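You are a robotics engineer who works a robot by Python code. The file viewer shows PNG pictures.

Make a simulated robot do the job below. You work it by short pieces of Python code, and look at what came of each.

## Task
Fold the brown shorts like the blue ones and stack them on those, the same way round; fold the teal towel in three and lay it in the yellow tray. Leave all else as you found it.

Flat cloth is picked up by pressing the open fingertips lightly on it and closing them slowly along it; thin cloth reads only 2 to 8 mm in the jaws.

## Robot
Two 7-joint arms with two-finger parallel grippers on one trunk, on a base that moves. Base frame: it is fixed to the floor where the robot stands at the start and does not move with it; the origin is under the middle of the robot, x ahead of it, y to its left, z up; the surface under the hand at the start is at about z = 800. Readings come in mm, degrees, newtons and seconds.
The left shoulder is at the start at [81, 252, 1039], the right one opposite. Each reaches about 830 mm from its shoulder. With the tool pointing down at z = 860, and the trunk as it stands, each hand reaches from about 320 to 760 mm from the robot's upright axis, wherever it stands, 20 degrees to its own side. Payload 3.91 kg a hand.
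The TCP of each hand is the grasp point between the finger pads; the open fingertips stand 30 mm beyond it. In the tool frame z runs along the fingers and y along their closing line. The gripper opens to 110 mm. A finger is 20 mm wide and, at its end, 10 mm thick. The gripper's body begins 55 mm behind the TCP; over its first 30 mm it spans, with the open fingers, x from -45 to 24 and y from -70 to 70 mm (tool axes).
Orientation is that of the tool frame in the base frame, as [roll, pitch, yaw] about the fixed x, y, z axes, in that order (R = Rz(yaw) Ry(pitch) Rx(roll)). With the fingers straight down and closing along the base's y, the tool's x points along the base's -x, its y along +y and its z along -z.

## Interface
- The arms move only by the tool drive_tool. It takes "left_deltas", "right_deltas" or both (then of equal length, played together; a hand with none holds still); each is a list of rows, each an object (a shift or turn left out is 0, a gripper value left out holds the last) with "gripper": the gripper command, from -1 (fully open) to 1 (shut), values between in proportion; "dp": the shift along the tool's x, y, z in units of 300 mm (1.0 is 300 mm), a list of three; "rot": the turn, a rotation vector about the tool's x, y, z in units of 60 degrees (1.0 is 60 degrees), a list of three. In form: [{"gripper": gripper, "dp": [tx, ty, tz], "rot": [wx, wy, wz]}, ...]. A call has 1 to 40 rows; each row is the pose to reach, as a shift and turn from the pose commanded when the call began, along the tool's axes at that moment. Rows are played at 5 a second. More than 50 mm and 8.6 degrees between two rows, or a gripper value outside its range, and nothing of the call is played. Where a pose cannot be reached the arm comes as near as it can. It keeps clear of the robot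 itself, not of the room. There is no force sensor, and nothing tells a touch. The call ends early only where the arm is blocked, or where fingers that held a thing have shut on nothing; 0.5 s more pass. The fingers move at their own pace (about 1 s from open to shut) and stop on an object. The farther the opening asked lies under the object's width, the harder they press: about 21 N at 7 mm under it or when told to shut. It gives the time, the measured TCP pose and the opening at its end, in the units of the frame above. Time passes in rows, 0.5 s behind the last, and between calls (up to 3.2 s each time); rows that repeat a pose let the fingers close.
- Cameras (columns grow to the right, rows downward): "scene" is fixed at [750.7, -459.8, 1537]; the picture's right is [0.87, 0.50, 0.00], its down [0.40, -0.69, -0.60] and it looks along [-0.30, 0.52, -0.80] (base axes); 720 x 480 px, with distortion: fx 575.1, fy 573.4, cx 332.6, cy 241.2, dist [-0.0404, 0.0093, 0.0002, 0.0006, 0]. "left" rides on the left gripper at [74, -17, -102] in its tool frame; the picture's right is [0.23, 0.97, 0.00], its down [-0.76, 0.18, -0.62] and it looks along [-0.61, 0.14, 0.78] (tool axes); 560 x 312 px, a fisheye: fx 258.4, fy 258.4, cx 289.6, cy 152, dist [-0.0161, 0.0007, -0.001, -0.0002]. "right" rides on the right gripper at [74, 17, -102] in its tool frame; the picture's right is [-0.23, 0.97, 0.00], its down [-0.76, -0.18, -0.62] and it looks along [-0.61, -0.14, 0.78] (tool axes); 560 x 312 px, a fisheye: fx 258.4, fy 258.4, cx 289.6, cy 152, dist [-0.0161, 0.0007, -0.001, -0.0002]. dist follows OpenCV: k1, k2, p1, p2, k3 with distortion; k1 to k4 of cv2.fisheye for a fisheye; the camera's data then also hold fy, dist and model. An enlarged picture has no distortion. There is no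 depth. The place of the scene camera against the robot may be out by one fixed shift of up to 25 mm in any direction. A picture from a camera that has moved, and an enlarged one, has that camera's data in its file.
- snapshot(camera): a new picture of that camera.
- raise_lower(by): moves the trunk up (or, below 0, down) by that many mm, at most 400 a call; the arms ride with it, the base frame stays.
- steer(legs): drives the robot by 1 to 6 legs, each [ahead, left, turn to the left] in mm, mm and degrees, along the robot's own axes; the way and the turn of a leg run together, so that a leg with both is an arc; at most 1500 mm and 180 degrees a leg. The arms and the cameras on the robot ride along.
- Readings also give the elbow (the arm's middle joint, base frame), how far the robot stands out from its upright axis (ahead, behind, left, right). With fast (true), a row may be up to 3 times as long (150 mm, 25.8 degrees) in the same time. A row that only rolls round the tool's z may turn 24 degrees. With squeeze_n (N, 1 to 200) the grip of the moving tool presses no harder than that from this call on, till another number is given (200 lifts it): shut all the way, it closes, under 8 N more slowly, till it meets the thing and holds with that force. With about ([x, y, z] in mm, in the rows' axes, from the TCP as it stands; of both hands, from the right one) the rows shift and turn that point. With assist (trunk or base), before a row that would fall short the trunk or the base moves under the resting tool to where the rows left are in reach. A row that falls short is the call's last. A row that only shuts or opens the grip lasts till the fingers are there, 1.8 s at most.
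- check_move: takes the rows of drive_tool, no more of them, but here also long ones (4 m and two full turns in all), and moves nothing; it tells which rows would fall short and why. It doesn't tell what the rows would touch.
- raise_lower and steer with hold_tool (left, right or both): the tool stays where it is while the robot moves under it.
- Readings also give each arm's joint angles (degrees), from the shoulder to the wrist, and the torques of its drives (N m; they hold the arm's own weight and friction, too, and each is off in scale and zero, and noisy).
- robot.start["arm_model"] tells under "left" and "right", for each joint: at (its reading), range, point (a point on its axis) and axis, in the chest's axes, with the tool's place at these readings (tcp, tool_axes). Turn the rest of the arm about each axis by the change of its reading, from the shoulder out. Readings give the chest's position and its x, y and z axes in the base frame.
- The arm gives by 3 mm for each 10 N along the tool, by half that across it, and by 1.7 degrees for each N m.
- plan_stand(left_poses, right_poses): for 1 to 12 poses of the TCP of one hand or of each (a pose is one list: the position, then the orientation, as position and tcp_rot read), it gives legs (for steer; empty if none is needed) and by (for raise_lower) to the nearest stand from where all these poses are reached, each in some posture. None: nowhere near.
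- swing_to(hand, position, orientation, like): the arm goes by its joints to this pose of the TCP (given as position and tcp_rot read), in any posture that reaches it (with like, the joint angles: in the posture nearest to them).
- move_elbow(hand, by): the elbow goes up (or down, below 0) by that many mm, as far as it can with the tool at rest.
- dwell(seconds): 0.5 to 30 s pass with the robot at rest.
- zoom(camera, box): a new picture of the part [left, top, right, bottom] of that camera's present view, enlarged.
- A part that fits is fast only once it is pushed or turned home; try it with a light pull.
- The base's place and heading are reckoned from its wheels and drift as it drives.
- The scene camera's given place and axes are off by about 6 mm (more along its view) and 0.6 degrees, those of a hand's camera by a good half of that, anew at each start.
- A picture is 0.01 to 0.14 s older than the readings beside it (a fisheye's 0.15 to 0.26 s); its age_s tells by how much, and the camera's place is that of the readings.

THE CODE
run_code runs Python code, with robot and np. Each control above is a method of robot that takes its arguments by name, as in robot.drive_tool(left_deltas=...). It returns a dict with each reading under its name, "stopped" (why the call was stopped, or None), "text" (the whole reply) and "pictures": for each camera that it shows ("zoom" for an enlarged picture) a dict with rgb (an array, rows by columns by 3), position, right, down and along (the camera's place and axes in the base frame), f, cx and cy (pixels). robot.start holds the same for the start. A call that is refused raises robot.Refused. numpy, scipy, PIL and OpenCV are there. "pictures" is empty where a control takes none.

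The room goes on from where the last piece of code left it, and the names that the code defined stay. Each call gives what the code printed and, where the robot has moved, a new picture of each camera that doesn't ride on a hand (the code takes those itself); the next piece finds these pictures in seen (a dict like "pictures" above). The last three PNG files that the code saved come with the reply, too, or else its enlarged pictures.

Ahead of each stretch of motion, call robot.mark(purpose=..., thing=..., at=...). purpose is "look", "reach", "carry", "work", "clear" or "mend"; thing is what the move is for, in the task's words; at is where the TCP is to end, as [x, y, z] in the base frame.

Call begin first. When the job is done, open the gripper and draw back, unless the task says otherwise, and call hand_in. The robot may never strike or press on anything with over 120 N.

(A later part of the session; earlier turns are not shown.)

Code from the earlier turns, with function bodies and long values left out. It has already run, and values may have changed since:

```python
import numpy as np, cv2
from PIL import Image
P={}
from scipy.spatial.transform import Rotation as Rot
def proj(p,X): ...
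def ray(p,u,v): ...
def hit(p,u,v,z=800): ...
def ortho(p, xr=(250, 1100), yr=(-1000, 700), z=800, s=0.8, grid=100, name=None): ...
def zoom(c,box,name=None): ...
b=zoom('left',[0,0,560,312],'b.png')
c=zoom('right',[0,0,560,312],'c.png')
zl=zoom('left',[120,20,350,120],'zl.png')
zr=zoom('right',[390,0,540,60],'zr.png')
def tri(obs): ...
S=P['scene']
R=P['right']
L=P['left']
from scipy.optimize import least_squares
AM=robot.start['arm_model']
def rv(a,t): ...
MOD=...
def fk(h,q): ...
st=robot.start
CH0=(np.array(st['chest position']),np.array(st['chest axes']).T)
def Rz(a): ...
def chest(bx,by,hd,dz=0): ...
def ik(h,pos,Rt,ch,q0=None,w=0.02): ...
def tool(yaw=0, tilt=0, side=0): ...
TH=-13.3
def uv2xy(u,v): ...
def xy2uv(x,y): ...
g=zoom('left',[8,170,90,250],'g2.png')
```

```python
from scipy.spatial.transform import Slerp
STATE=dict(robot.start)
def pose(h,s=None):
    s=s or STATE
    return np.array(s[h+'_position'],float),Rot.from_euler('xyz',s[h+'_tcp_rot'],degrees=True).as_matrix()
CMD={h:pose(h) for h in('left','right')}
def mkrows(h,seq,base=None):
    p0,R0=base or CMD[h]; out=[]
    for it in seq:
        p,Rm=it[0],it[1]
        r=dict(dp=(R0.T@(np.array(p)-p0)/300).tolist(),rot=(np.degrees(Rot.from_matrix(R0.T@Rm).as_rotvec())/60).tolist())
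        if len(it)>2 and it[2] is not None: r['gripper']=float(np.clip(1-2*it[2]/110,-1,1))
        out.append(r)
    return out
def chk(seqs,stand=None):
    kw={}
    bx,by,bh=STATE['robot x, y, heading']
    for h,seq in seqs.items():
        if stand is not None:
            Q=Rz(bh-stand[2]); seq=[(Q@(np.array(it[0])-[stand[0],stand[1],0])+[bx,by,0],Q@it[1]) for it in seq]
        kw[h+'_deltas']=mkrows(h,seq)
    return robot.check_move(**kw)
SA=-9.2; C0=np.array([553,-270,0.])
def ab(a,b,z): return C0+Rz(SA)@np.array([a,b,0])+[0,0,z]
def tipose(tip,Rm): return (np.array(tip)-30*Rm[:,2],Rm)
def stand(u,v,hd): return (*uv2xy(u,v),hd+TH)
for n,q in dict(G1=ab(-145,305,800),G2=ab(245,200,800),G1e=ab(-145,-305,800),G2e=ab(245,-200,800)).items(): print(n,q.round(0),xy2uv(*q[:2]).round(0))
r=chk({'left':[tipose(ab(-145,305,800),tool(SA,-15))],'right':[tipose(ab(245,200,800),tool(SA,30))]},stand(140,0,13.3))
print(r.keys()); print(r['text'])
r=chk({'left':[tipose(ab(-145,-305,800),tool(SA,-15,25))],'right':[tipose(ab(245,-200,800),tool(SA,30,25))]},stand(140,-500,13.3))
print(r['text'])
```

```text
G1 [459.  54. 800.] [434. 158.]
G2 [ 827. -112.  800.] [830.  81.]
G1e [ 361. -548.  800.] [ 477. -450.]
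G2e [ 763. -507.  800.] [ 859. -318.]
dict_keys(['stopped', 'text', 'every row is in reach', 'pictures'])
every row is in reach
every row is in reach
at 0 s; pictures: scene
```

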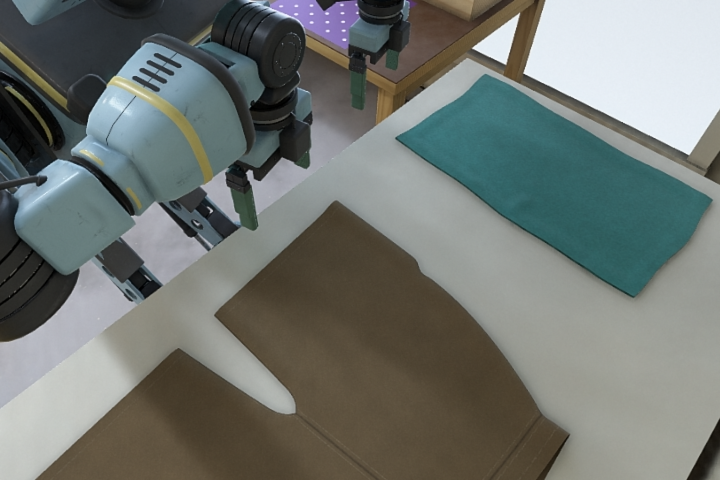

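```python
import time
def foldpath(a,b0,t,sides,hmax,n=6,yaw=SA):
    out=[]
    for s in np.linspace(0,1,n+1):
        out.append(tipose(ab(a,b0*np.cos(np.pi*s),802+hmax*np.sin(np.pi*s)),tool(yaw,t,sides*s)))
    return out
t0=time.time()
for near,far,cands in [('left','right',[(140,v,hd) for v in(-150,-250,-350) for hd in (15,30,45)]),('right','left',[(140,v,hd) for v in(-150,-50,50) for hd in (-15,-30,-45)])]:
    for cnd in cands:
        r=chk({near:foldpath(-145,305,-10,20,220),far:foldpath(245,200,35,20,140)},stand(*cnd))
        print(near,cnd,r['text'][:230].replace('\n',' | '))
print(time.time()-t0)
```

```text
left (140, -150, 15) left hand would fall short: row 5, 6, 7 (row 5: the arm would meet the robot's body; short by 137.0 mm and 3.0 degrees; no clear posture reaches the last pose from here; it does with the base 0.0 mm ahead and -300.0 to the left; w
left (140, -150, 30) left hand would fall short: row 4, 5, 6, 7 (row 4: the arm would meet the robot's body; short by 66.0 mm and 2.0 degrees; no clear posture reaches the last pose from here; it does with the base -424.0 mm ahead and -424.0 to the le
left (140, -150, 45) left hand would fall short: row 3, 4, 5, 6, 7 (row 3: the arm would meet the robot's body; short by 12.0 mm and 0.0 degrees; no clear posture reaches the last pose from here; it does with the base -424.0 mm ahead and -424.0 to the
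left (140, -250, 15) left hand would fall short: row 5, 6, 7 (row 5: the arm would meet the robot's body; short by 39.0 mm and 1.0 degrees; no clear posture reaches the last pose from here; it does with the base 0.0 mm ahead and -200.0 to the left; wi
left (140, -250, 30) left hand would fall short: row 5, 6, 7 (row 5: the arm would meet the robot's body; short by 132.0 mm and 3.0 degrees; no clear posture reaches the last pose from here; it does with the base 0.0 mm ahead and -300.0 to the left an
left (140, -250, 45) left hand would fall short: row 4, 5, 6, 7 (row 4: the arm would meet the robot's body; short by 69.0 mm and 2.0 degrees; no clear posture reaches the last pose from here; it does with the base -318.0 mm ahead and -318.0 to the le
left (140, -350, 15) left hand would fall short: row 6, 7 (row 6: the arm would meet the robot's body; short by 77.0 mm and 2.0 degrees; no clear posture reaches the last pose from here; it does with the base 0.0 mm ahead and -100.0 to the left; it do
left (140, -350, 30) left hand would fall short: row 5, 6, 7 (row 5: the arm would meet the robot's body; short by 32.0 mm and 1.0 degrees; no clear posture reaches the last pose from here; it does with the base 0.0 mm ahead and -200.0 to the left; wi
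left (140, -350, 45) left hand would fall short: row 5, 6, 7 (row 5: the arm would meet the robot's body; short by 134.0 mm and 3.0 degrees; no clear posture reaches the last pose from here; it does with the base -212.0 mm ahead and -212.0 to the left
right (140, -150, -15) left hand would fall short: row 7 (row 7: the arm would meet the robot's body; short by 61.0 mm and 2.0 degrees; no clear posture reaches the last pose from here; it does with the base 100.0 mm ahead and 0.0 to the left; it does w
right (140, -150, -30) right hand would fall short: row 1, 2, 3, 4, 5 (row 1: the arm would meet the robot's body; short by 415.0 mm and 23.0 degrees; another posture of the arm reaches the last pose; with assist the robot looks for a place from which t
right (140, -150, -45) right hand would fall short: row 1, 2, 3, 4, 5 (row 1: the arm would meet the robot's body; short by 551.0 mm and 39.0 degrees; another posture of the arm reaches the last pose; with assist the robot looks for a place from which t
right (140, -50, -15) left hand would fall short: row 5, 6, 7 (row 5: the arm would meet the robot's body; short by 9.0 mm and 0.0 degrees; no clear posture reaches the last pose from here; it does with the base 141.0 mm ahead and -141.0 to the left; w
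right (140, -50, -30) left hand would fall short: row 7 (row 7: the arm is stretched; short by 50.0 mm and 2.0 degrees; the last pose is in reach with the trunk moved by -200.0 mm; with assist the robot looks for a place from which the rows are in reac
right (140, -50, -45) right hand would fall short: row 1, 2, 3, 4, 5 (row 1: the arm would meet the robot's body; short by 437.0 mm and 36.0 degrees; another posture of the arm reaches the last pose; with assist the robot looks for a place from which t
right (140, 50, -15) left hand would fall short: row 4, 5, 6, 7 (row 4: the arm would meet the other arm; short by 29.0 mm and 1.0 degrees; no clear posture reaches the last pose from here; it does with the base 212.0 mm ahead and -212.0 to the left; 
right (140, 50, -30) left hand would fall short: row 6, 7 (row 6: the arm is stretched; short by 90.0 mm and 3.0 degrees; no clear posture reaches the last pose from here; it does with the base 200.0 mm ahead and 0.0 to the left; with assist the robot
right (140, 50, -45) left hand would fall short: row 7 (row 7: the arm is stretched; short by 70.0 mm and 3.0 degrees; the last pose is in reach with the trunk moved by -200.0 mm; with assist the robot looks for a place from which the rows are in reac
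10.344133377075195
at 0 s; pictures: scene
```

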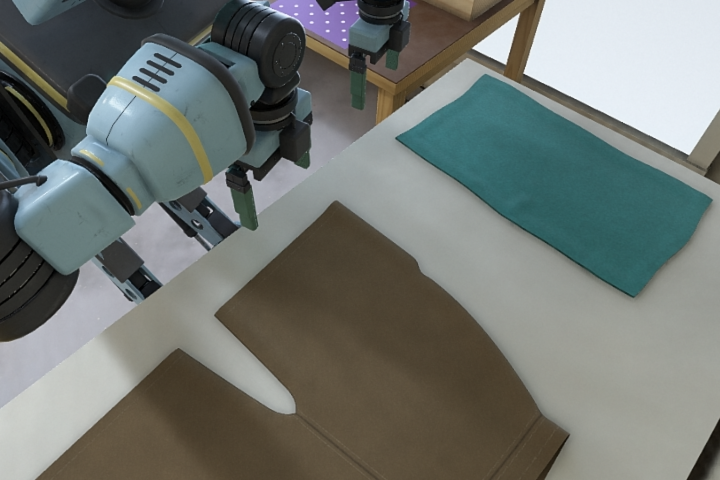

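```python
def short(t): return 'OK' if t.startswith('every') else t[:135].replace('\n',' | ')
for hd in (5,15):
  for v in (-40,-100,-160):
    r=chk({'left':[tipose(ab(-145,305,800),tool(SA,-10)),tipose(ab(-145,190,1010),tool(SA,-10,8))],'right':[tipose(ab(245,200,800),tool(SA,30)),tipose(ab(245,150,910),tool(SA,30,8))]},stand(130,v,hd))
    print('A',hd,v,short(r['text']))
for hd in (5,15):
  for v in (-380,-430,-480):
    r=chk({'left':[tipose(ab(-145,-190,1010),tool(SA,-10,8)),tipose(ab(-145,-305,805),tool(SA,-10,30))],'right':[tipose(ab(245,-150,910),tool(SA,30,8)),tipose(ab(245,-200,805),tool(SA,30,30))]},stand(145,v,hd))
    print('B',hd,v,short(r['text']))
```

```text
A 5 -40 OK
A 5 -100 right hand would fall short: row 1, 2 (row 1: the arm would meet the robot's body; short by 42.0 mm and 3.0 degrees; another posture of
A 5 -160 right hand would fall short: row 1, 2 (row 1: the arm would meet the robot's body; short by 112.0 mm and 8.0 degrees; no clear posture 
A 15 -40 OK
A 15 -100 OK
A 15 -160 right hand would fall short: row 1 (row 1: the arm would meet the robot's body; short by 15.0 mm and 1.0 degrees; another posture of th
B 5 -380 left hand would fall short: row 2 (row 2: the arm would meet the robot's body; short by 73.0 mm and 6.0 degrees; no clear posture reach
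B 5 -430 OK
B 5 -480 right hand would fall short: row 1, 2 (row 1: the arm would meet the robot's body; short by 63.0 mm and 5.0 degrees; another posture of
B 15 -380 left hand would fall short: row 2 (row 2: the arm would meet the robot's body; short by 171.0 mm and 15.0 degrees; no clear posture rea
B 15 -430 left hand would fall short: row 2 (row 2: the arm would meet the robot's body; short by 110.0 mm and 10.0 degrees; no clear posture rea
B 15 -480 left hand would fall short: row 2 (row 2: the arm would meet the robot's body; short by 24.0 mm and 2.0 degrees; the last pose is in re
at 0 s; pictures: scene
```

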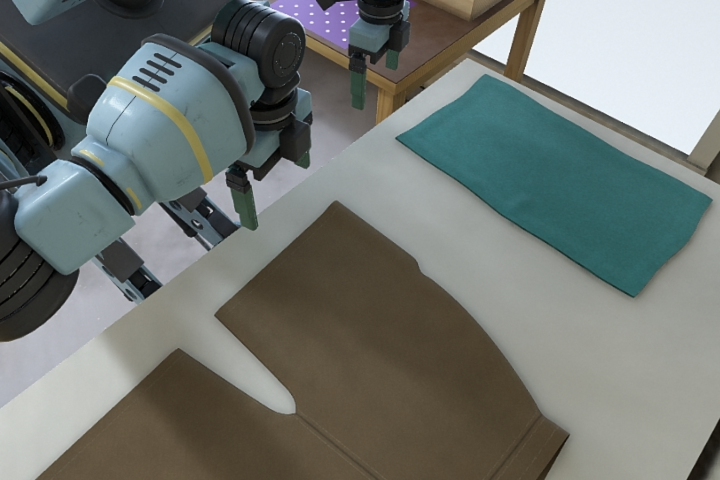

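```python
for hd in (-25,-15,-5):
  for v in (60,110,160,210):
    r=chk({'right':[tipose(ab(-145,305,800),tool(SA,-10)),tipose(ab(-145,190,1010),tool(SA,-10,8))],'left':[tipose(ab(245,200,800),tool(SA,30)),tipose(ab(245,150,910),tool(SA,30,8))]},stand(130,v,hd))
    print('A',hd,v,short(r['text']))
for hd in (-10,0):
  for v in (-160,-220,-280):
    r=chk({'right':[tipose(ab(-145,-190,1010),tool(SA,-10,8)),tipose(ab(-145,-305,805),tool(SA,-10,35))],'left':[tipose(ab(245,-150,910),tool(SA,30,8)),tipose(ab(245,-200,805),tool(SA,30,30))]},stand(145,v,hd))
    print('B',hd,v,short(r['text']))
```

```text
A -25 60 right hand would fall short: row 1, 2 (row 1: the arm would meet the robot's body; short by 103.0 mm and 8.0 degrees; the last pose is 
A -25 110 right hand would fall short: row 1, 2 (row 1: the arm would meet the robot's body; short by 46.0 mm and 4.0 degrees; another posture of
A -25 160 OK
A -25 210 OK
A -15 60 right hand would fall short: row 1, 2 (row 1: the arm would meet the robot's body; short by 34.0 mm and 2.0 degrees; another posture of
A -15 110 OK
A -15 160 OK
A -15 210 OK
A -5 60 right hand would fall short: row 2 (row 2: the arm would meet the robot's body; short by 92.0 mm and 3.0 degrees; another posture of th
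A -5 110 OK
A -5 160 left hand would fall short: row 2 (row 2: the arm would meet the robot's body; short by 43.0 mm and 3.0 degrees; no clear posture reach
A -5 210 left hand would fall short: row 2 (row 2: the arm would meet the robot's body; short by 109.0 mm and 7.0 degrees; no clear posture reac
B -10 -160 left hand would fall short: row 2 (row 2: the arm would meet the robot's body; short by 102.0 mm and 19.0 degrees; no clear posture rea
B -10 -220 left hand would fall short: row 2 (row 2: the arm would meet the robot's body; short by 48.0 mm and 8.0 degrees; no clear posture reach
B -10 -280 OK
B 0 -160 left hand would fall short: row 1, 2 (row 1: the arm would meet the robot's body; short by 59.0 mm and 4.0 degrees; no clear posture re
B 0 -220 left hand would fall short: row 1, 2 (row 1: the arm would meet the robot's body; short by 6.0 mm and 0.0 degrees; no clear posture rea
B 0 -280 left hand would fall short: row 2 (row 2: the arm would meet the robot's body; short by 75.0 mm and 13.0 degrees; no clear posture reac
at 0 s; pictures: scene
```

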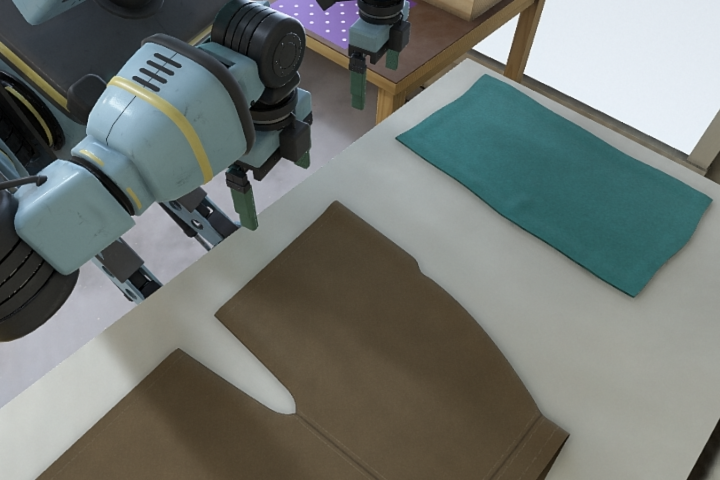

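```python
for hd in (-5,0,5,10):
  line=''
  for v in (-360,-390,-420,-450,-480,-510,-540):
    r=chk({'left':[tipose(ab(-145,-190,1010),tool(SA,-15,8)),tipose(ab(-145,-305,805),tool(SA,-15,20))],'right':[tipose(ab(245,-150,910),tool(SA,30,15)),tipose(ab(245,-200,805),tool(SA,30,35))]},stand(145,v,hd))
    line+=f' {v}:'+('OK' if r['text'].startswith('every') else r['text'][0].upper()+r['text'].split('short by ')[1].split(' ')[0])
  print(hd,line)
for hd in (-15,-10,-5):
  line=''
  for v in (-270,-300,-330,-360,-390,-420):
    r=chk({'right':[tipose(ab(-145,-190,1010),tool(SA,-10,8)),tipose(ab(-145,-305,805),tool(SA,-10,35))],'left':[tipose(ab(245,-150,910),tool(SA,30,8)),tipose(ab(245,-200,805),tool(SA,30,30))]},stand(145,v,hd))
    line+=f' {v}:'+('OK' if r['text'].startswith('every') else r['text'][0].upper()+r['text'].split('short by ')[1].split(' ')[0])
  print('alt',hd,line)
```

```text
-5  -360:OK -390:R36.0 -420:R70.0 -450:R104.0 -480:R136.0 -510:R169.0 -540:R201.0
0  -360:OK -390:OK -420:R16.0 -450:R50.0 -480:R86.0 -510:R120.0 -540:R154.0
5  -360:L46.0 -390:OK -420:OK -450:OK -480:R34.0 -510:R70.0 -540:R104.0
10  -360:L130.0 -390:L60.0 -420:L12.0 -450:OK -480:OK -510:R18.0 -540:R54.0
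alt -15  -270:OK -300:OK -330:OK -360:OK -390:OK -420:R21.0
alt -10  -270:L8.0 -300:OK -330:OK -360:OK -390:OK -420:OK
alt -5  -270:L44.0 -300:L19.0 -330:OK -360:OK -390:OK -420:OK
at 0 s; pictures: scene
```

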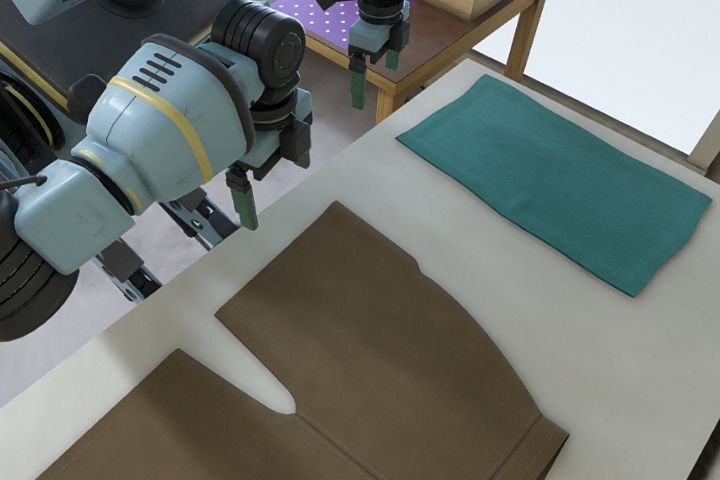

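```python
def upd(r,sync=False):
    global STATE
    STATE={**STATE,**{k:v for k,v in r.items() if k not in('pictures',)}}
    if sync:
        for h in CMD: CMD[h]=pose(h)
def show(r):
    print('t',r.get('t'),'stopped',r['stopped'],'base',r['robot x, y, heading'],'chest',r['chest position'])
    for h in('left','right'):
        p,Rm=pose(h,r)
        print(' ',h,'tcp',p,'err',(p-CMD[h][0]).round(1),'rot err',np.degrees(Rot.from_matrix(Rm@CMD[h][1].T).as_rotvec()).round(1),'tip',(p+30*Rm[:,2]).round(1),'w',r[h+'_gripper_width'],'\n     q',r[h+'_joint angles'],'tq',r[h+'_joint torques'],'elbow',r[h+'_elbow'])
def legto(x,y,hd,frm=None):
    bx,by,bh=frm or STATE['robot x, y, heading']
    d=(Rz(-bh)@np.array([x-bx,y-by,0]))[:2]; th=np.radians(hd-bh)
    if abs(th)>1e-4:
        V=np.array([[np.sin(th),-(1-np.cos(th))],[1-np.cos(th),np.sin(th)]])/th; d=np.linalg.solve(V,d)
    return [float(d[0]),float(d[1]),float(hd-bh)]
def steer(legs,**k):
    r=robot.steer(legs=legs,**k); upd(r,True); show(r); return r
WID={'left':110.,'right':110.}
def spline(h,keys,n,ease=True):
    # keys: list of (pos,R,width or None); smooth path from the commanded pose through the keys in n rows
    from scipy.interpolate import PchipInterpolator
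    ps=[CMD[h][0]]+[np.array(k[0],float) for k in keys]; Rs=[CMD[h][1]]+[k[1] for k in keys]
    ws=[WID[h]]
    for k in keys: ws.append(k[2] if len(k)>2 and k[2] is not None else ws[-1])
    d=[max(np.linalg.norm(ps[i+1]-ps[i]),np.degrees(Rot.from_matrix(Rs[i].T@Rs[i+1]).magnitude())*5.5,1e-3) for i in range(len(keys))]
    s=np.r_[0,np.cumsum(d)]/sum(d)
    tt=np.arange(1,n+1)/n
    if ease: tt=0.5*tt+0.5*(1-np.cos(np.pi*tt))/2
    tt=np.clip(tt,0,1); s[-1]=1
    pp=PchipInterpolator(s,np.array(ps))(tt); rr=Slerp(s,Rot.from_matrix(Rs))(tt).as_matrix(); ww=np.interp(tt,s,ws)
    return [(pp[i],rr[i],ww[i]) for i in range(n)]
def steplen(h,seq):
    p,Rm=CMD[h]; m=0
    for it in seq:
        m=max(m,np.linalg.norm(it[0]-p)/50,np.degrees(Rot.from_matrix(Rm.T@it[1]).magnitude())/8.6); p,Rm=it[0],it[1]
    return m
def auto(keys,frac=0.9,nmin=2):
    for n in range(nmin,41):
        seqs={h:spline(h,k,n) for h,k in keys.items()}
        if max(steplen(h,s) for h,s in seqs.items())<=frac: return seqs
    raise Exception('too long')
def play(seqs,check=True,**k):
    kw={h+'_deltas':mkrows(h,s) for h,s in seqs.items()}
    if check:
        c=robot.check_move(**kw)
        if not c['text'].startswith('every'):
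            print('NOT PLAYED:',c['text']); return None
    r=robot.drive_tool(**kw,**k); upd(r)
    for h,s in seqs.items():
        CMD[h]=(np.array(s[-1][0],float),s[-1][1])
        for it in s:
            if len(it)>2 and it[2] is not None: WID[h]=it[2]
    show(r)
    if r['stopped']:
        print(r['text'][:600]); upd(r,True)
    return r
def snap(c,name=None,k=2):
    p=robot.snapshot(camera=c)['pictures'][c]
    if name: Image.fromarray(p['rgb']).resize((p['rgb'].shape[1]*k,p['rgb'].shape[0]*k),Image.LANCZOS).save(name)
    return p
A=stand(130,-15,3)
pl=tipose(ab(-145,300,870),tool(SA,-15)); pr=tipose(ab(250,190,870),tool(SA,30))
print(chk({'left':[pl],'right':[pr]},A)['text'])
robot.mark(purpose='reach',thing='brown shorts',at=pl[0].tolist())
r=steer([legto(*A)])
r=play(auto({'left':[(*pl,60)],'right':[(*pr,60)]}))
L1=snap('left','l1.png'); R1=snap('right','r1.png')
```

```text
every row is in reach
t 1.7 stopped None base [121.5, -47.2, -10.2] chest [188.4, -59.0, 1050.1]
  left tcp [561.2 110.3 960.2] err [0. 0. 0.] rot err [0. 0. 0.] tip [561.1 110.5 930.2] w 110.0 
     q [139.9, 56.4, -86.7, 127.0, 107.6, -98.3, 72.5] tq [12.94, -2.06, 7.12, -1.82, 0.08, -0.03, 0.06] elbow [494.0, 406.1, 1099.1]
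  right tcp [ 525.3 -213.4 1018.6] err [0. 0. 0.] rot err [0. 0. 0.] tip [ 525.3 -213.3  988.6] w 110.0 
     q [145.4, 29.4, -84.7, 110.6, -66.4, 97.7, -96.5] tq [14.39, -0.93, 7.38, -1.88, 0.08, 0.02, 0.0] elbow [411.1, -496.1, 1155.0]
t 4.3 stopped None base [121.9, -47.4, -10.2] chest [188.3, -58.8, 1049.5]
  left tcp [465.4  48.3 899.3] err [-0.1  0.2  0.3] rot err [-0.  -0.2  0.2] tip [457.8  49.5 870.3] w 60.0 
     q [133.1, 44.5, -90.6, 134.5, 113.8, -89.3, 91.2] tq [13.06, -1.0, 6.96, -1.1, 0.34, -0.03, 0.1] elbow [539.8, 348.0, 1080.8]
  right tcp [ 814.3 -120.3  896.7] err [-1.1 -0.3  0.7] rot err [-0.   0.   0.2] tip [ 829.1 -122.6  870.7] w 60.0 
     q [130.5, -4.9, -98.6, 53.8, -105.2, 71.0, -118.4] tq [20.27, 0.67, 6.31, -0.23, -0.42, -0.29, 0.07] elbow [491.0, -312.0, 1073.1]
at 4 s; pictures: scene, l1.png, r1.png
```

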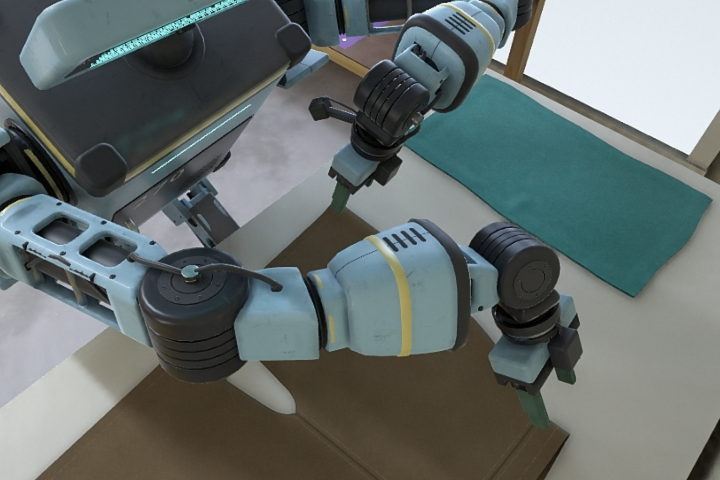

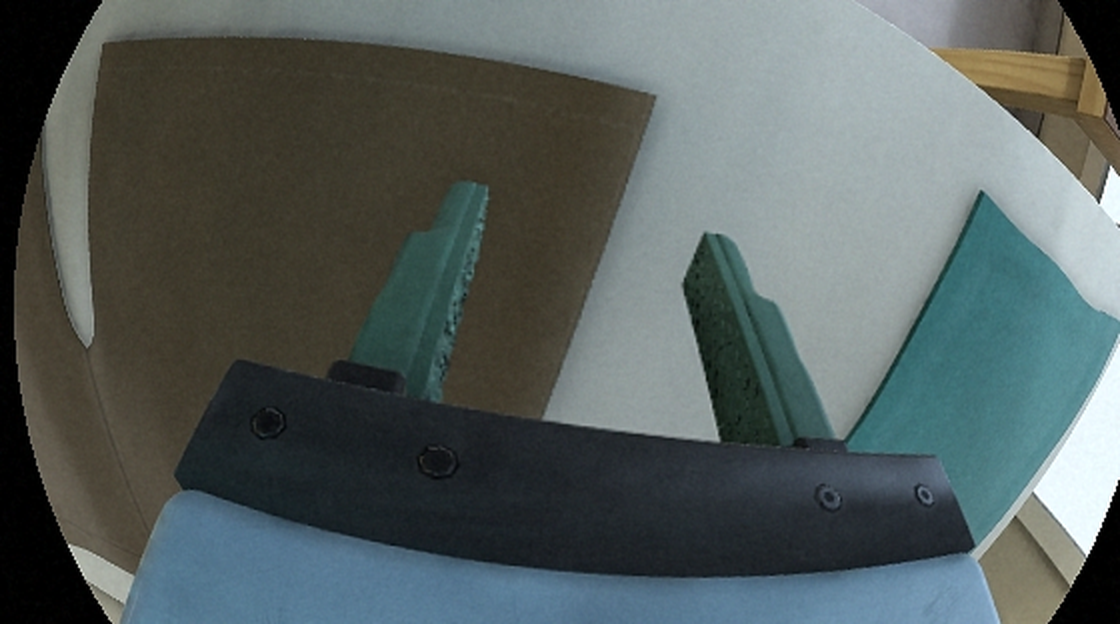

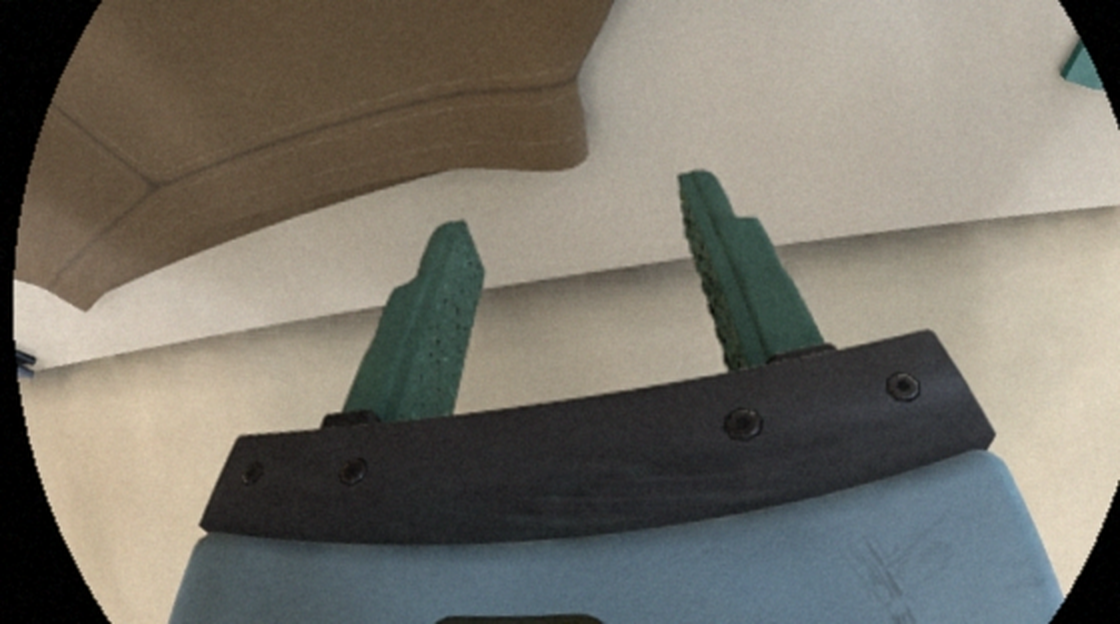

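```python
def orthoF(p,O,ang,ar,br,z=803,s=1.6,grid=50,name=None,gain=1.0):
    H=int((ar[1]-ar[0])*s); W=int((br[1]-br[0])*s)
    bb,aa=np.meshgrid(br[1]-np.arange(W)/s,ar[1]-np.arange(H)/s)
    X=np.stack([aa,bb,np.full_like(aa,z)],-1)@Rz(ang).T+np.array([O[0],O[1],0])
    uv=proj(p,X).astype(np.float32)
    im=cv2.remap(p['rgb'],uv[...,0],uv[...,1],cv2.INTER_CUBIC)
    im=np.clip(im*float(gain),0,255).astype(np.uint8)
    if grid:
        ov=im.copy(); A_=range(int(np.ceil(ar[0]/grid)*grid),ar[1]+1,grid); B_=range(int(np.ceil(br[0]/grid)*grid),br[1]+1,grid)
        for x in A_: r=int((ar[1]-x)*s); cv2.line(ov,(0,r),(W,r),(255,255,255),1)
        for y in B_: c=int((br[1]-y)*s); cv2.line(ov,(c,0),(c,H),(255,255,255),1)
        im=cv2.addWeighted(ov,0.25,im,0.75,0)
        for x in A_: cv2.putText(im,str(x),(2,int((ar[1]-x)*s)+4),0,0.4,(255,0,0),1)
        for y in B_: cv2.putText(im,str(y),(int((br[1]-y)*s)-14,12),0,0.4,(255,0,0),1)
    if name: Image.fromarray(im).save(name)
    return im
def toab(X): return (Rz(-SA)@(np.array(X)-C0))
orthoF(L1,C0,SA,(-250,350),(-350,400),name='a.png',gain=1.3)
orthoF(R1,C0,SA,(100,450),(-300,300),s=2,name='b.png')
for n,(u,v) in dict(hemLo=(328,48),hemLi=(52,22),crotch=(44,174)).items(): print(n,toab(hit(L1,u,v,803)).round(1))
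for n,(u,v) in dict(wL=(292,82),wR=(43,155),seamC=(77,93),wLs=(289,40),wRs=(24,142)).items(): print(n,toab(hit(R1,u,v,803)).round(1))
print(tri([(L1,328,48),(zl,104,240),(zr,67,479)]))
print(tri([(L1,490.5,95),(zl,482,357),(zr,324,436)]))
```

```text
hemLo [-190.1  326.7  803. ]
hemLi [-189.2   38.1  803. ]
crotch [  3.3   2.7 803. ]
wL [308.7 188.  803. ]
wR [ 297.8 -227.2  803. ]
seamC [227.7 -10.9 803. ]
wLs [255.7 195.8 803. ]
wRs [ 248.4 -211.8  803. ]
(array([416.8,  79.3, 805.3]), [3.2, 1.1, 2.5])
(array([432.4, 272.8, 804.3]), [2.5, 0.3, 2.6])
at 4 s; pictures: a.png, b.png
```

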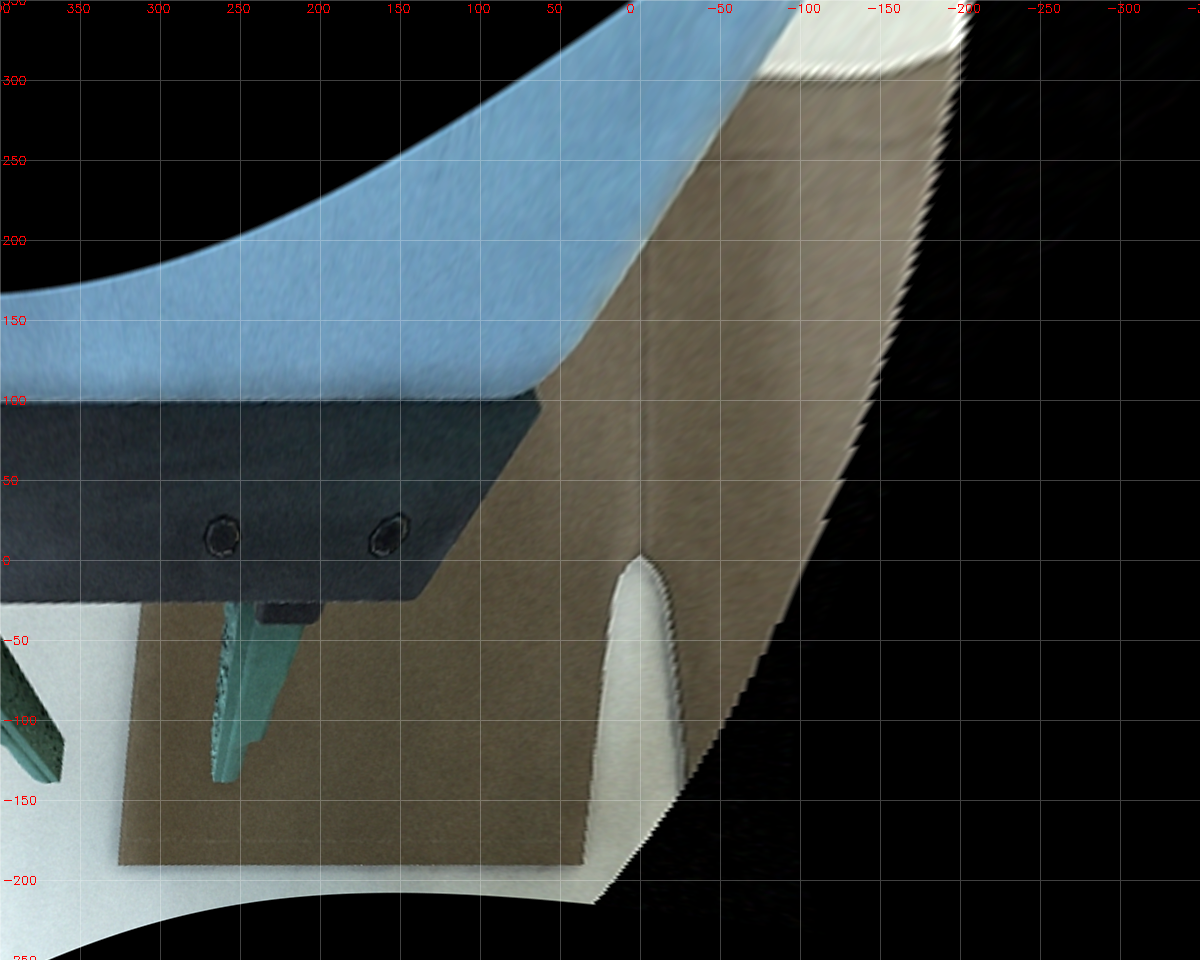

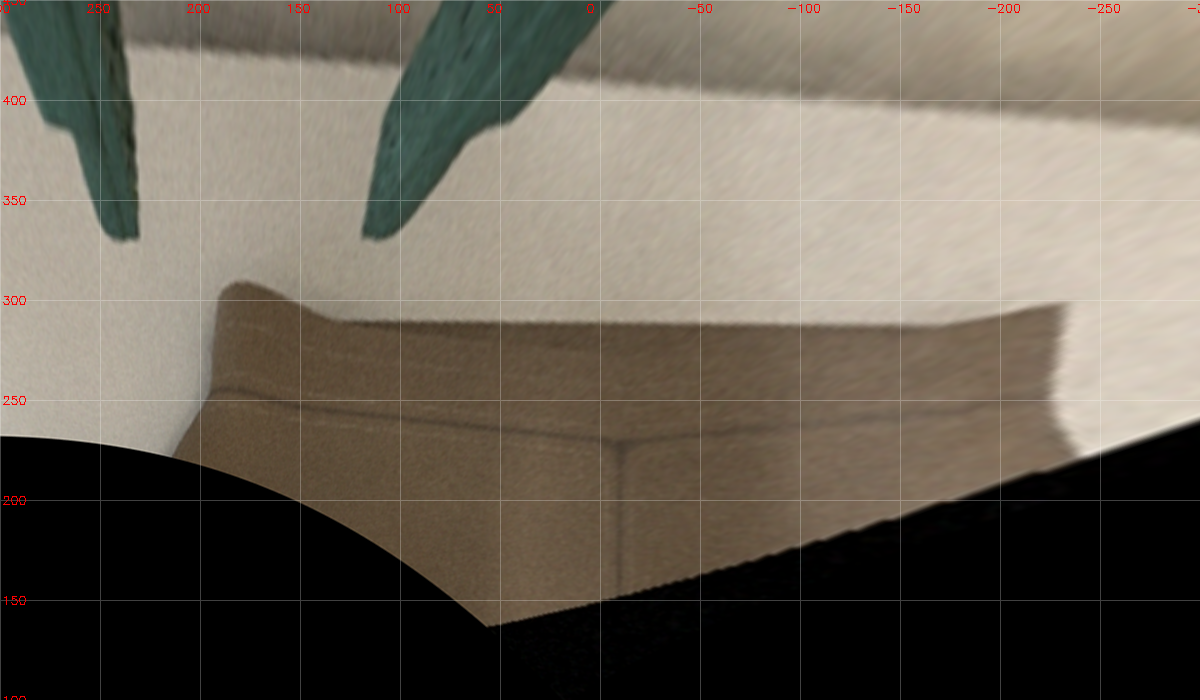

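```python
RL=tool(SA,-15,-3); RR=tool(SA,30,-3)
gl=ab(-145,308,801); gr=ab(262,186,803)
robot.mark(purpose='reach',thing='brown shorts',at=tipose(gl,RL)[0].tolist())
r=play(auto({'left':[(*tipose(gl+[0,0,20],RL),52),(*tipose(gl,RL),52)],'right':[(*tipose(gr+[0,0,20],RR),54),(*tipose(gr,RR),54)]},nmin=6))
L2=snap('left','l1.png'); R2=snap('right','r1.png')
```

```text
t 6.0 stopped None base [121.9, -47.4, -10.2] chest [187.3, -59.0, 1049.6]
  left tcp [466.5  57.5 833.6] err [-0.5 -0.   3.7] rot err [ 0.3 -0.4 -0. ] tip [458.8  57.4 804.6] w 51.3 
     q [124.2, 48.2, -95.4, 136.0, 101.6, -83.9, 88.4] tq [11.25, -0.54, 4.88, 0.32, -0.06, 0.26, 0.01] elbow [531.9, 366.0, 1037.9]
  right tcp [ 826.4 -124.7  836.1] err [-0.4 -0.4  7.2] rot err [ 0.1 -0.6 -0.3] tip [ 841.2 -128.7  810.3] w 54.0 
     q [124.6, -9.2, -102.4, 45.4, -108.5, 67.3, -118.5] tq [12.57, -1.09, 3.05, 1.33, 0.93, 0.18, 0.1] elbow [491.9, -287.1, 1038.0]
at 6 s; pictures: scene, l1.png, r1.png
```

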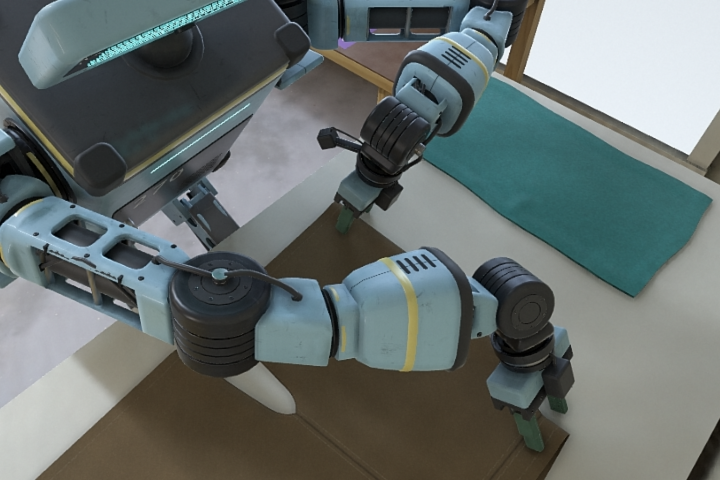

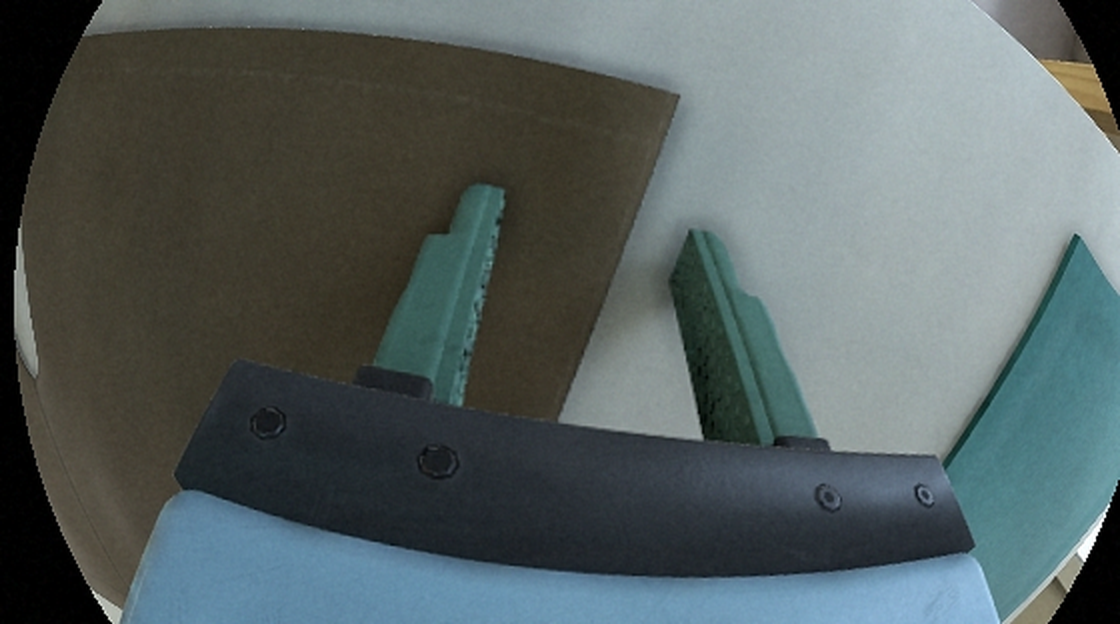

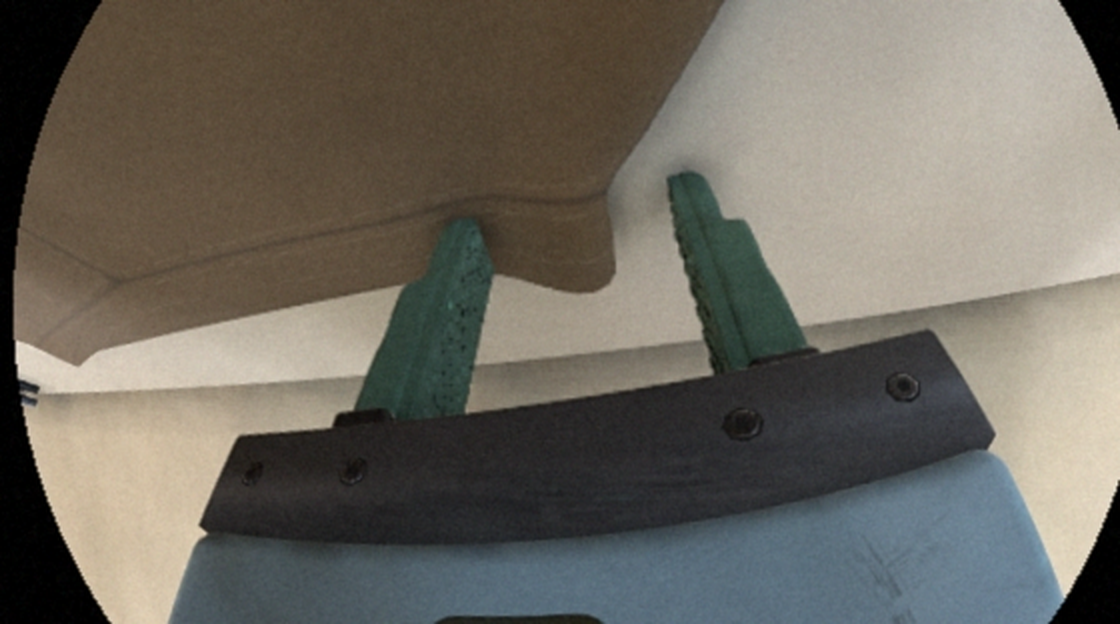

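```python
bdir=Rz(SA)[:,1]; adir=Rz(SA)[:,0]
def pinch(h,shift,dz=0,n=7,wend=0):
    p,Rm=CMD[h]; w0=WID[h]; seq=[]
    for i in range(1,n+1):
        s=i/n; seq.append((p+np.array(shift)*s+[0,0,dz*min(1,2*s)],Rm,w0+(wend-w0)*s))
    seq.append(seq[-1])
    return seq
robot.mark(purpose='work',thing='brown shorts',at=(CMD['left'][0]-20*bdir).tolist())
r=play({'left':pinch('left',-20*bdir),'right':pinch('right',-20*bdir,dz=1.5)})
L2=snap('left','l1.png'); R2=snap('right','r1.png')
```

```text
t 8.0 stopped None base [121.9, -47.3, -10.2] chest [187.2, -58.2, 1049.5]
  left tcp [464.1  38.6 833.6] err [0.3 0.8 3.7] rot err [-0.  -0.2  0.2] tip [456.3  38.2 804.6] w 6.3 
     q [125.0, 44.2, -96.1, 134.7, 102.0, -82.3, 90.8] tq [10.77, -1.2, 4.92, 0.56, 0.06, 0.41, 0.04] elbow [543.1, 347.0, 1040.9]
  right tcp [ 822.9 -141.1  836.9] err [-0.7  3.   6.5] rot err [ 0.2 -0.6  0.3] tip [ 837.7 -144.9  811.1] w 7.3 
     q [125.4, -5.0, -102.6, 51.3, -108.9, 67.0, -117.3] tq [13.68, 1.43, 2.98, -1.06, 0.2, 0.76, -0.01] elbow [493.1, -312.2, 1041.9]
at 8 s; pictures: scene, l1.png, r1.png
```

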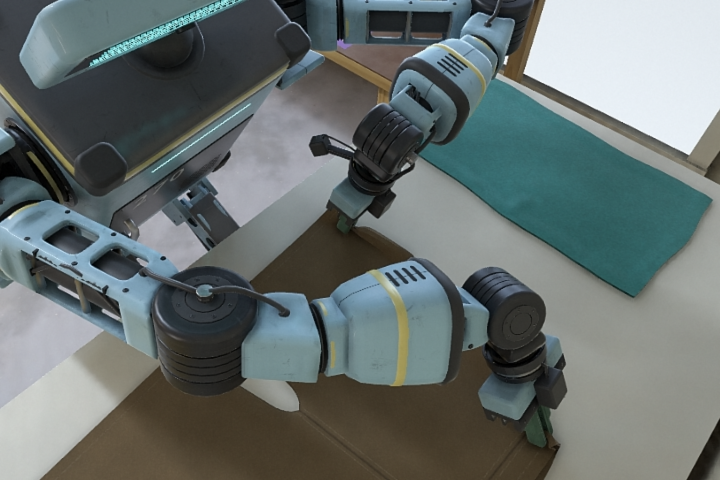

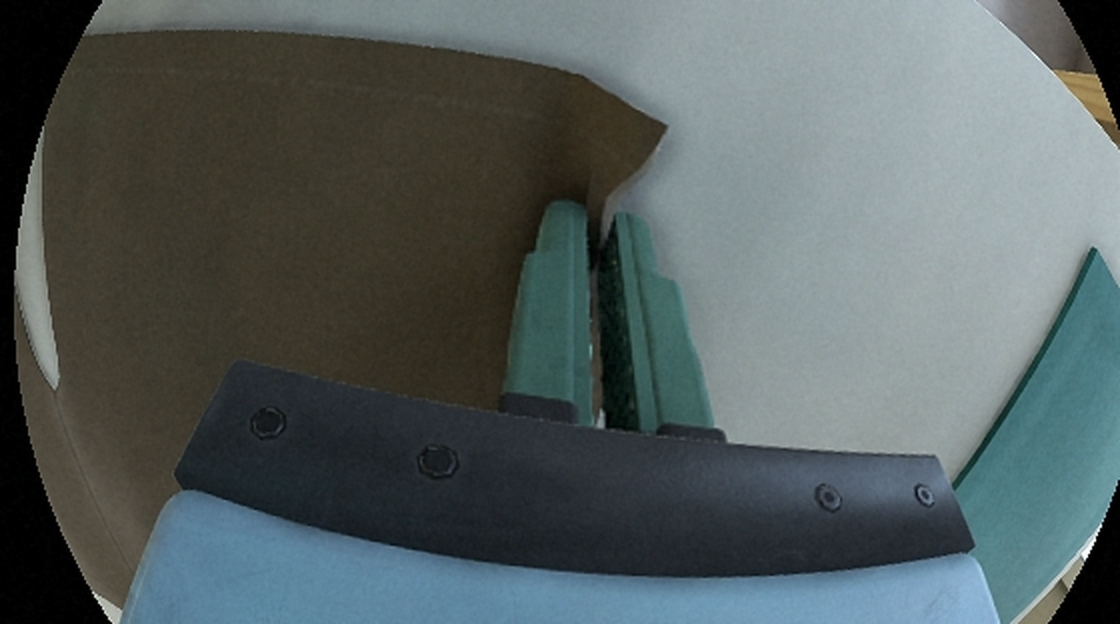

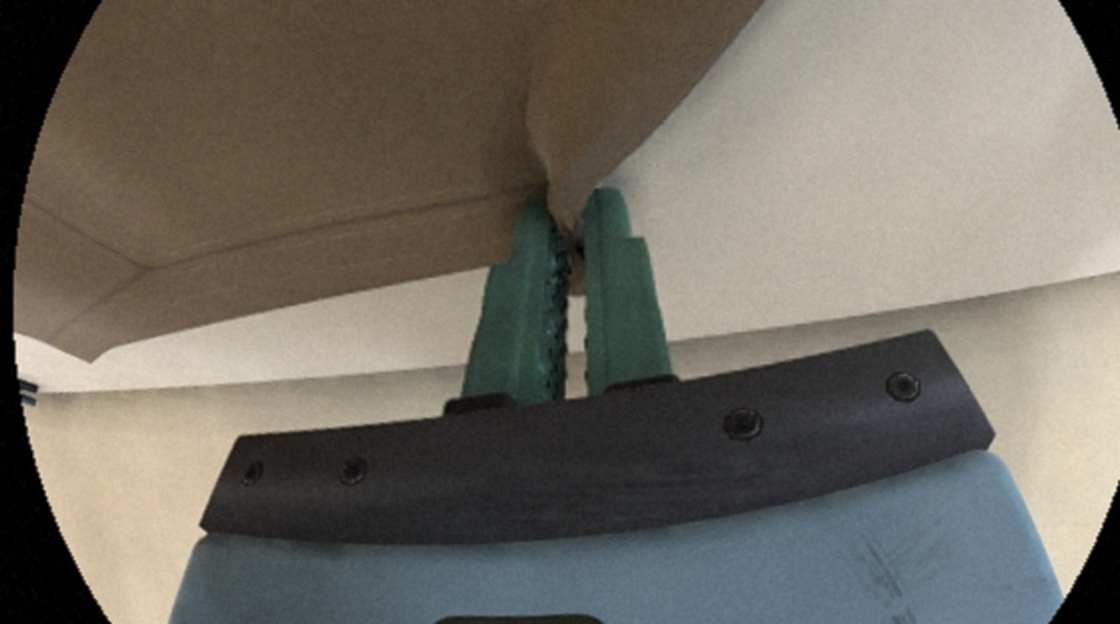

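```python
for v in (-330,-350,-370,-390,-410):
    r=chk({'left':[tipose(ab(-145,-190,995),tool(SA,-15,8)),tipose(ab(-145,-284,812),tool(SA,-15,22))],'right':[tipose(ab(258,-112,915),tool(SA,30,12)),tipose(ab(260,-165,820),tool(SA,30,35))]},stand(155,v,3))
    print(v,short(r['text']))
def arc(a,rad,angs,z0,tilt,sides): return [(*tipose(ab(a,rad*np.cos(np.radians(t)),z0+rad*np.sin(np.radians(t))),tool(SA,tilt,sd)),None) for t,sd in zip(angs,sides)]
kl=arc(-143,281,[15,30,45],803,-15,[0,4,8]); kr=arc(259,162,[15,30,45],808,30,[0,4,8])
robot.mark(purpose='work',thing='brown shorts',at=kl[-1][0].tolist())
r=play(auto({'left':kl,'right':kr},nmin=9))
L2=snap('left','l1.png'); R2=snap('right','r1.png')
```

```text
-330 left hand would fall short: row 2 (row 2: the arm would meet the robot's body; short by 41.0 mm and 3.0 degrees; no clear posture reach
-350 left hand would fall short: row 2 (row 2: the arm would meet the robot's body; short by 9.0 mm and 1.0 degrees; the last pose is in rea
-370 OK
-390 right hand would fall short: row 1 (row 1: the arm would meet the robot's body; short by 9.0 mm and 1.0 degrees; another posture of the
-410 right hand would fall short: row 1 (row 1: the arm would meet the robot's body; short by 52.0 mm and 5.0 degrees; another posture of th
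t 10.3 stopped None base [121.9, -47.3, -10.2] chest [188.4, -58.6, 1049.9]
  left tcp [ 450.6  -56.3 1031.2] err [0.1 0.  0.8] rot err [-0.1  0.1  0.1] tip [ 443.6  -51.  1002.5] w 2.9 
     q [147.2, 18.7, -82.4, 112.1, 132.7, -100.8, 98.6] tq [14.35, 1.38, 7.49, -2.25, 0.35, -0.08, 0.03] elbow [556.0, 210.0, 1173.0]
  right tcp [ 810.8 -199.6  949.6] err [-0.9  0.5  1.3] rot err [0.1 0.1 0. ] tip [ 826.1 -197.8  923.9] w 6.5 
     q [133.5, 11.5, -93.5, 66.5, -100.3, 68.4, -125.0] tq [20.17, -0.35, 7.48, -0.75, -0.43, -0.47, 0.06] elbow [474.1, -405.0, 1094.1]
at 11 s; pictures: scene, l1.png, r1.png
```

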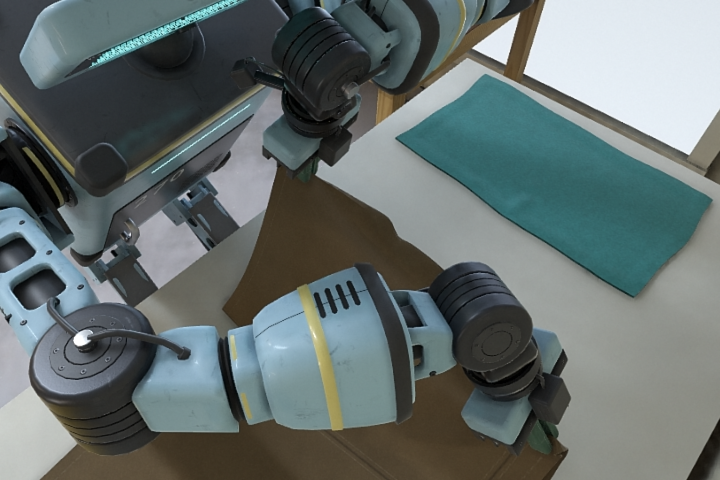

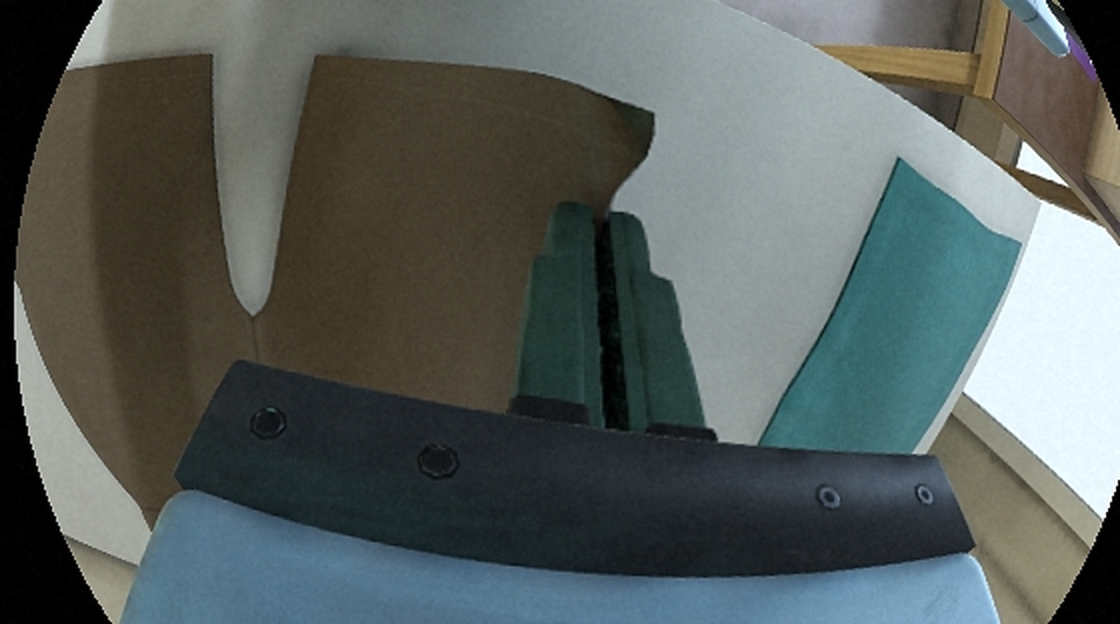

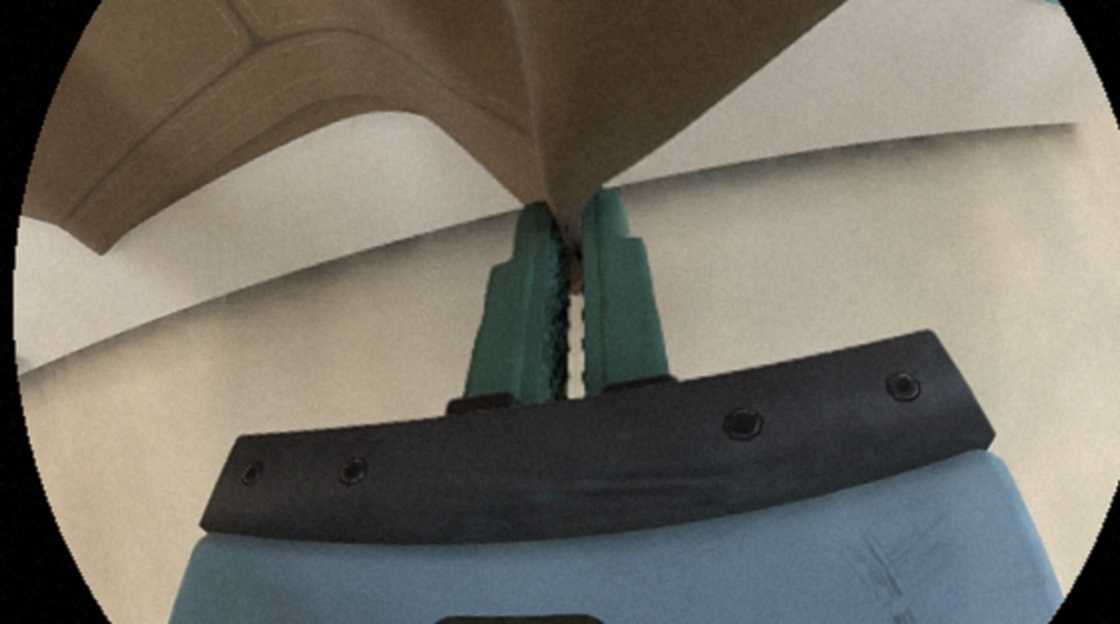

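```python
def shiftleg(d,turn=0):
    bx,by,bh=STATE['robot x, y, heading']; return legto(bx+d[0],by+d[1],bh+turn)
robot.mark(purpose='work',thing='brown shorts',at=(CMD['left'][0]-228*bdir).tolist())
r=steer([shiftleg(-228*bdir)])
for h in CMD: print(h,toab(CMD[h][0]+30*CMD[h][1][:,2]).round(0))
print(xy2uv(*STATE['robot x, y, heading'][:2]))
L2=snap('left','l1.png'); R2=snap('right','r1.png')
```

```text
t 13.6 stopped None base [90.7, -271.8, -10.3] chest [152.5, -278.7, 1049.9]
  left tcp [ 415.2 -275.2 1030.6] err [0. 0. 0.] rot err [0. 0. 0.] tip [ 408.2 -269.9 1001.9] w 2.9 
     q [147.1, 18.8, -82.4, 112.1, 132.7, -100.8, 98.5] tq [15.01, 0.81, 7.24, -2.68, 0.44, -0.23, 0.05] elbow [518.9, -8.1, 1171.9]
  right tcp [ 776.  -417.8  948.6] err [0. 0. 0.] rot err [0. 0. 0.] tip [ 791.3 -416.   922.9] w 6.5 
     q [133.4, 11.4, -93.5, 66.3, -100.3, 68.4, -125.1] tq [20.84, 0.04, 7.53, -0.54, -0.38, -0.43, 0.04] elbow [440.1, -623.0, 1094.3]
left [-143.  -23. 1002.]
right [ 259. -106.  923.]
[ 150.79484233 -243.64450646]
at 14 s; pictures: scene, l1.png, r1.png
```

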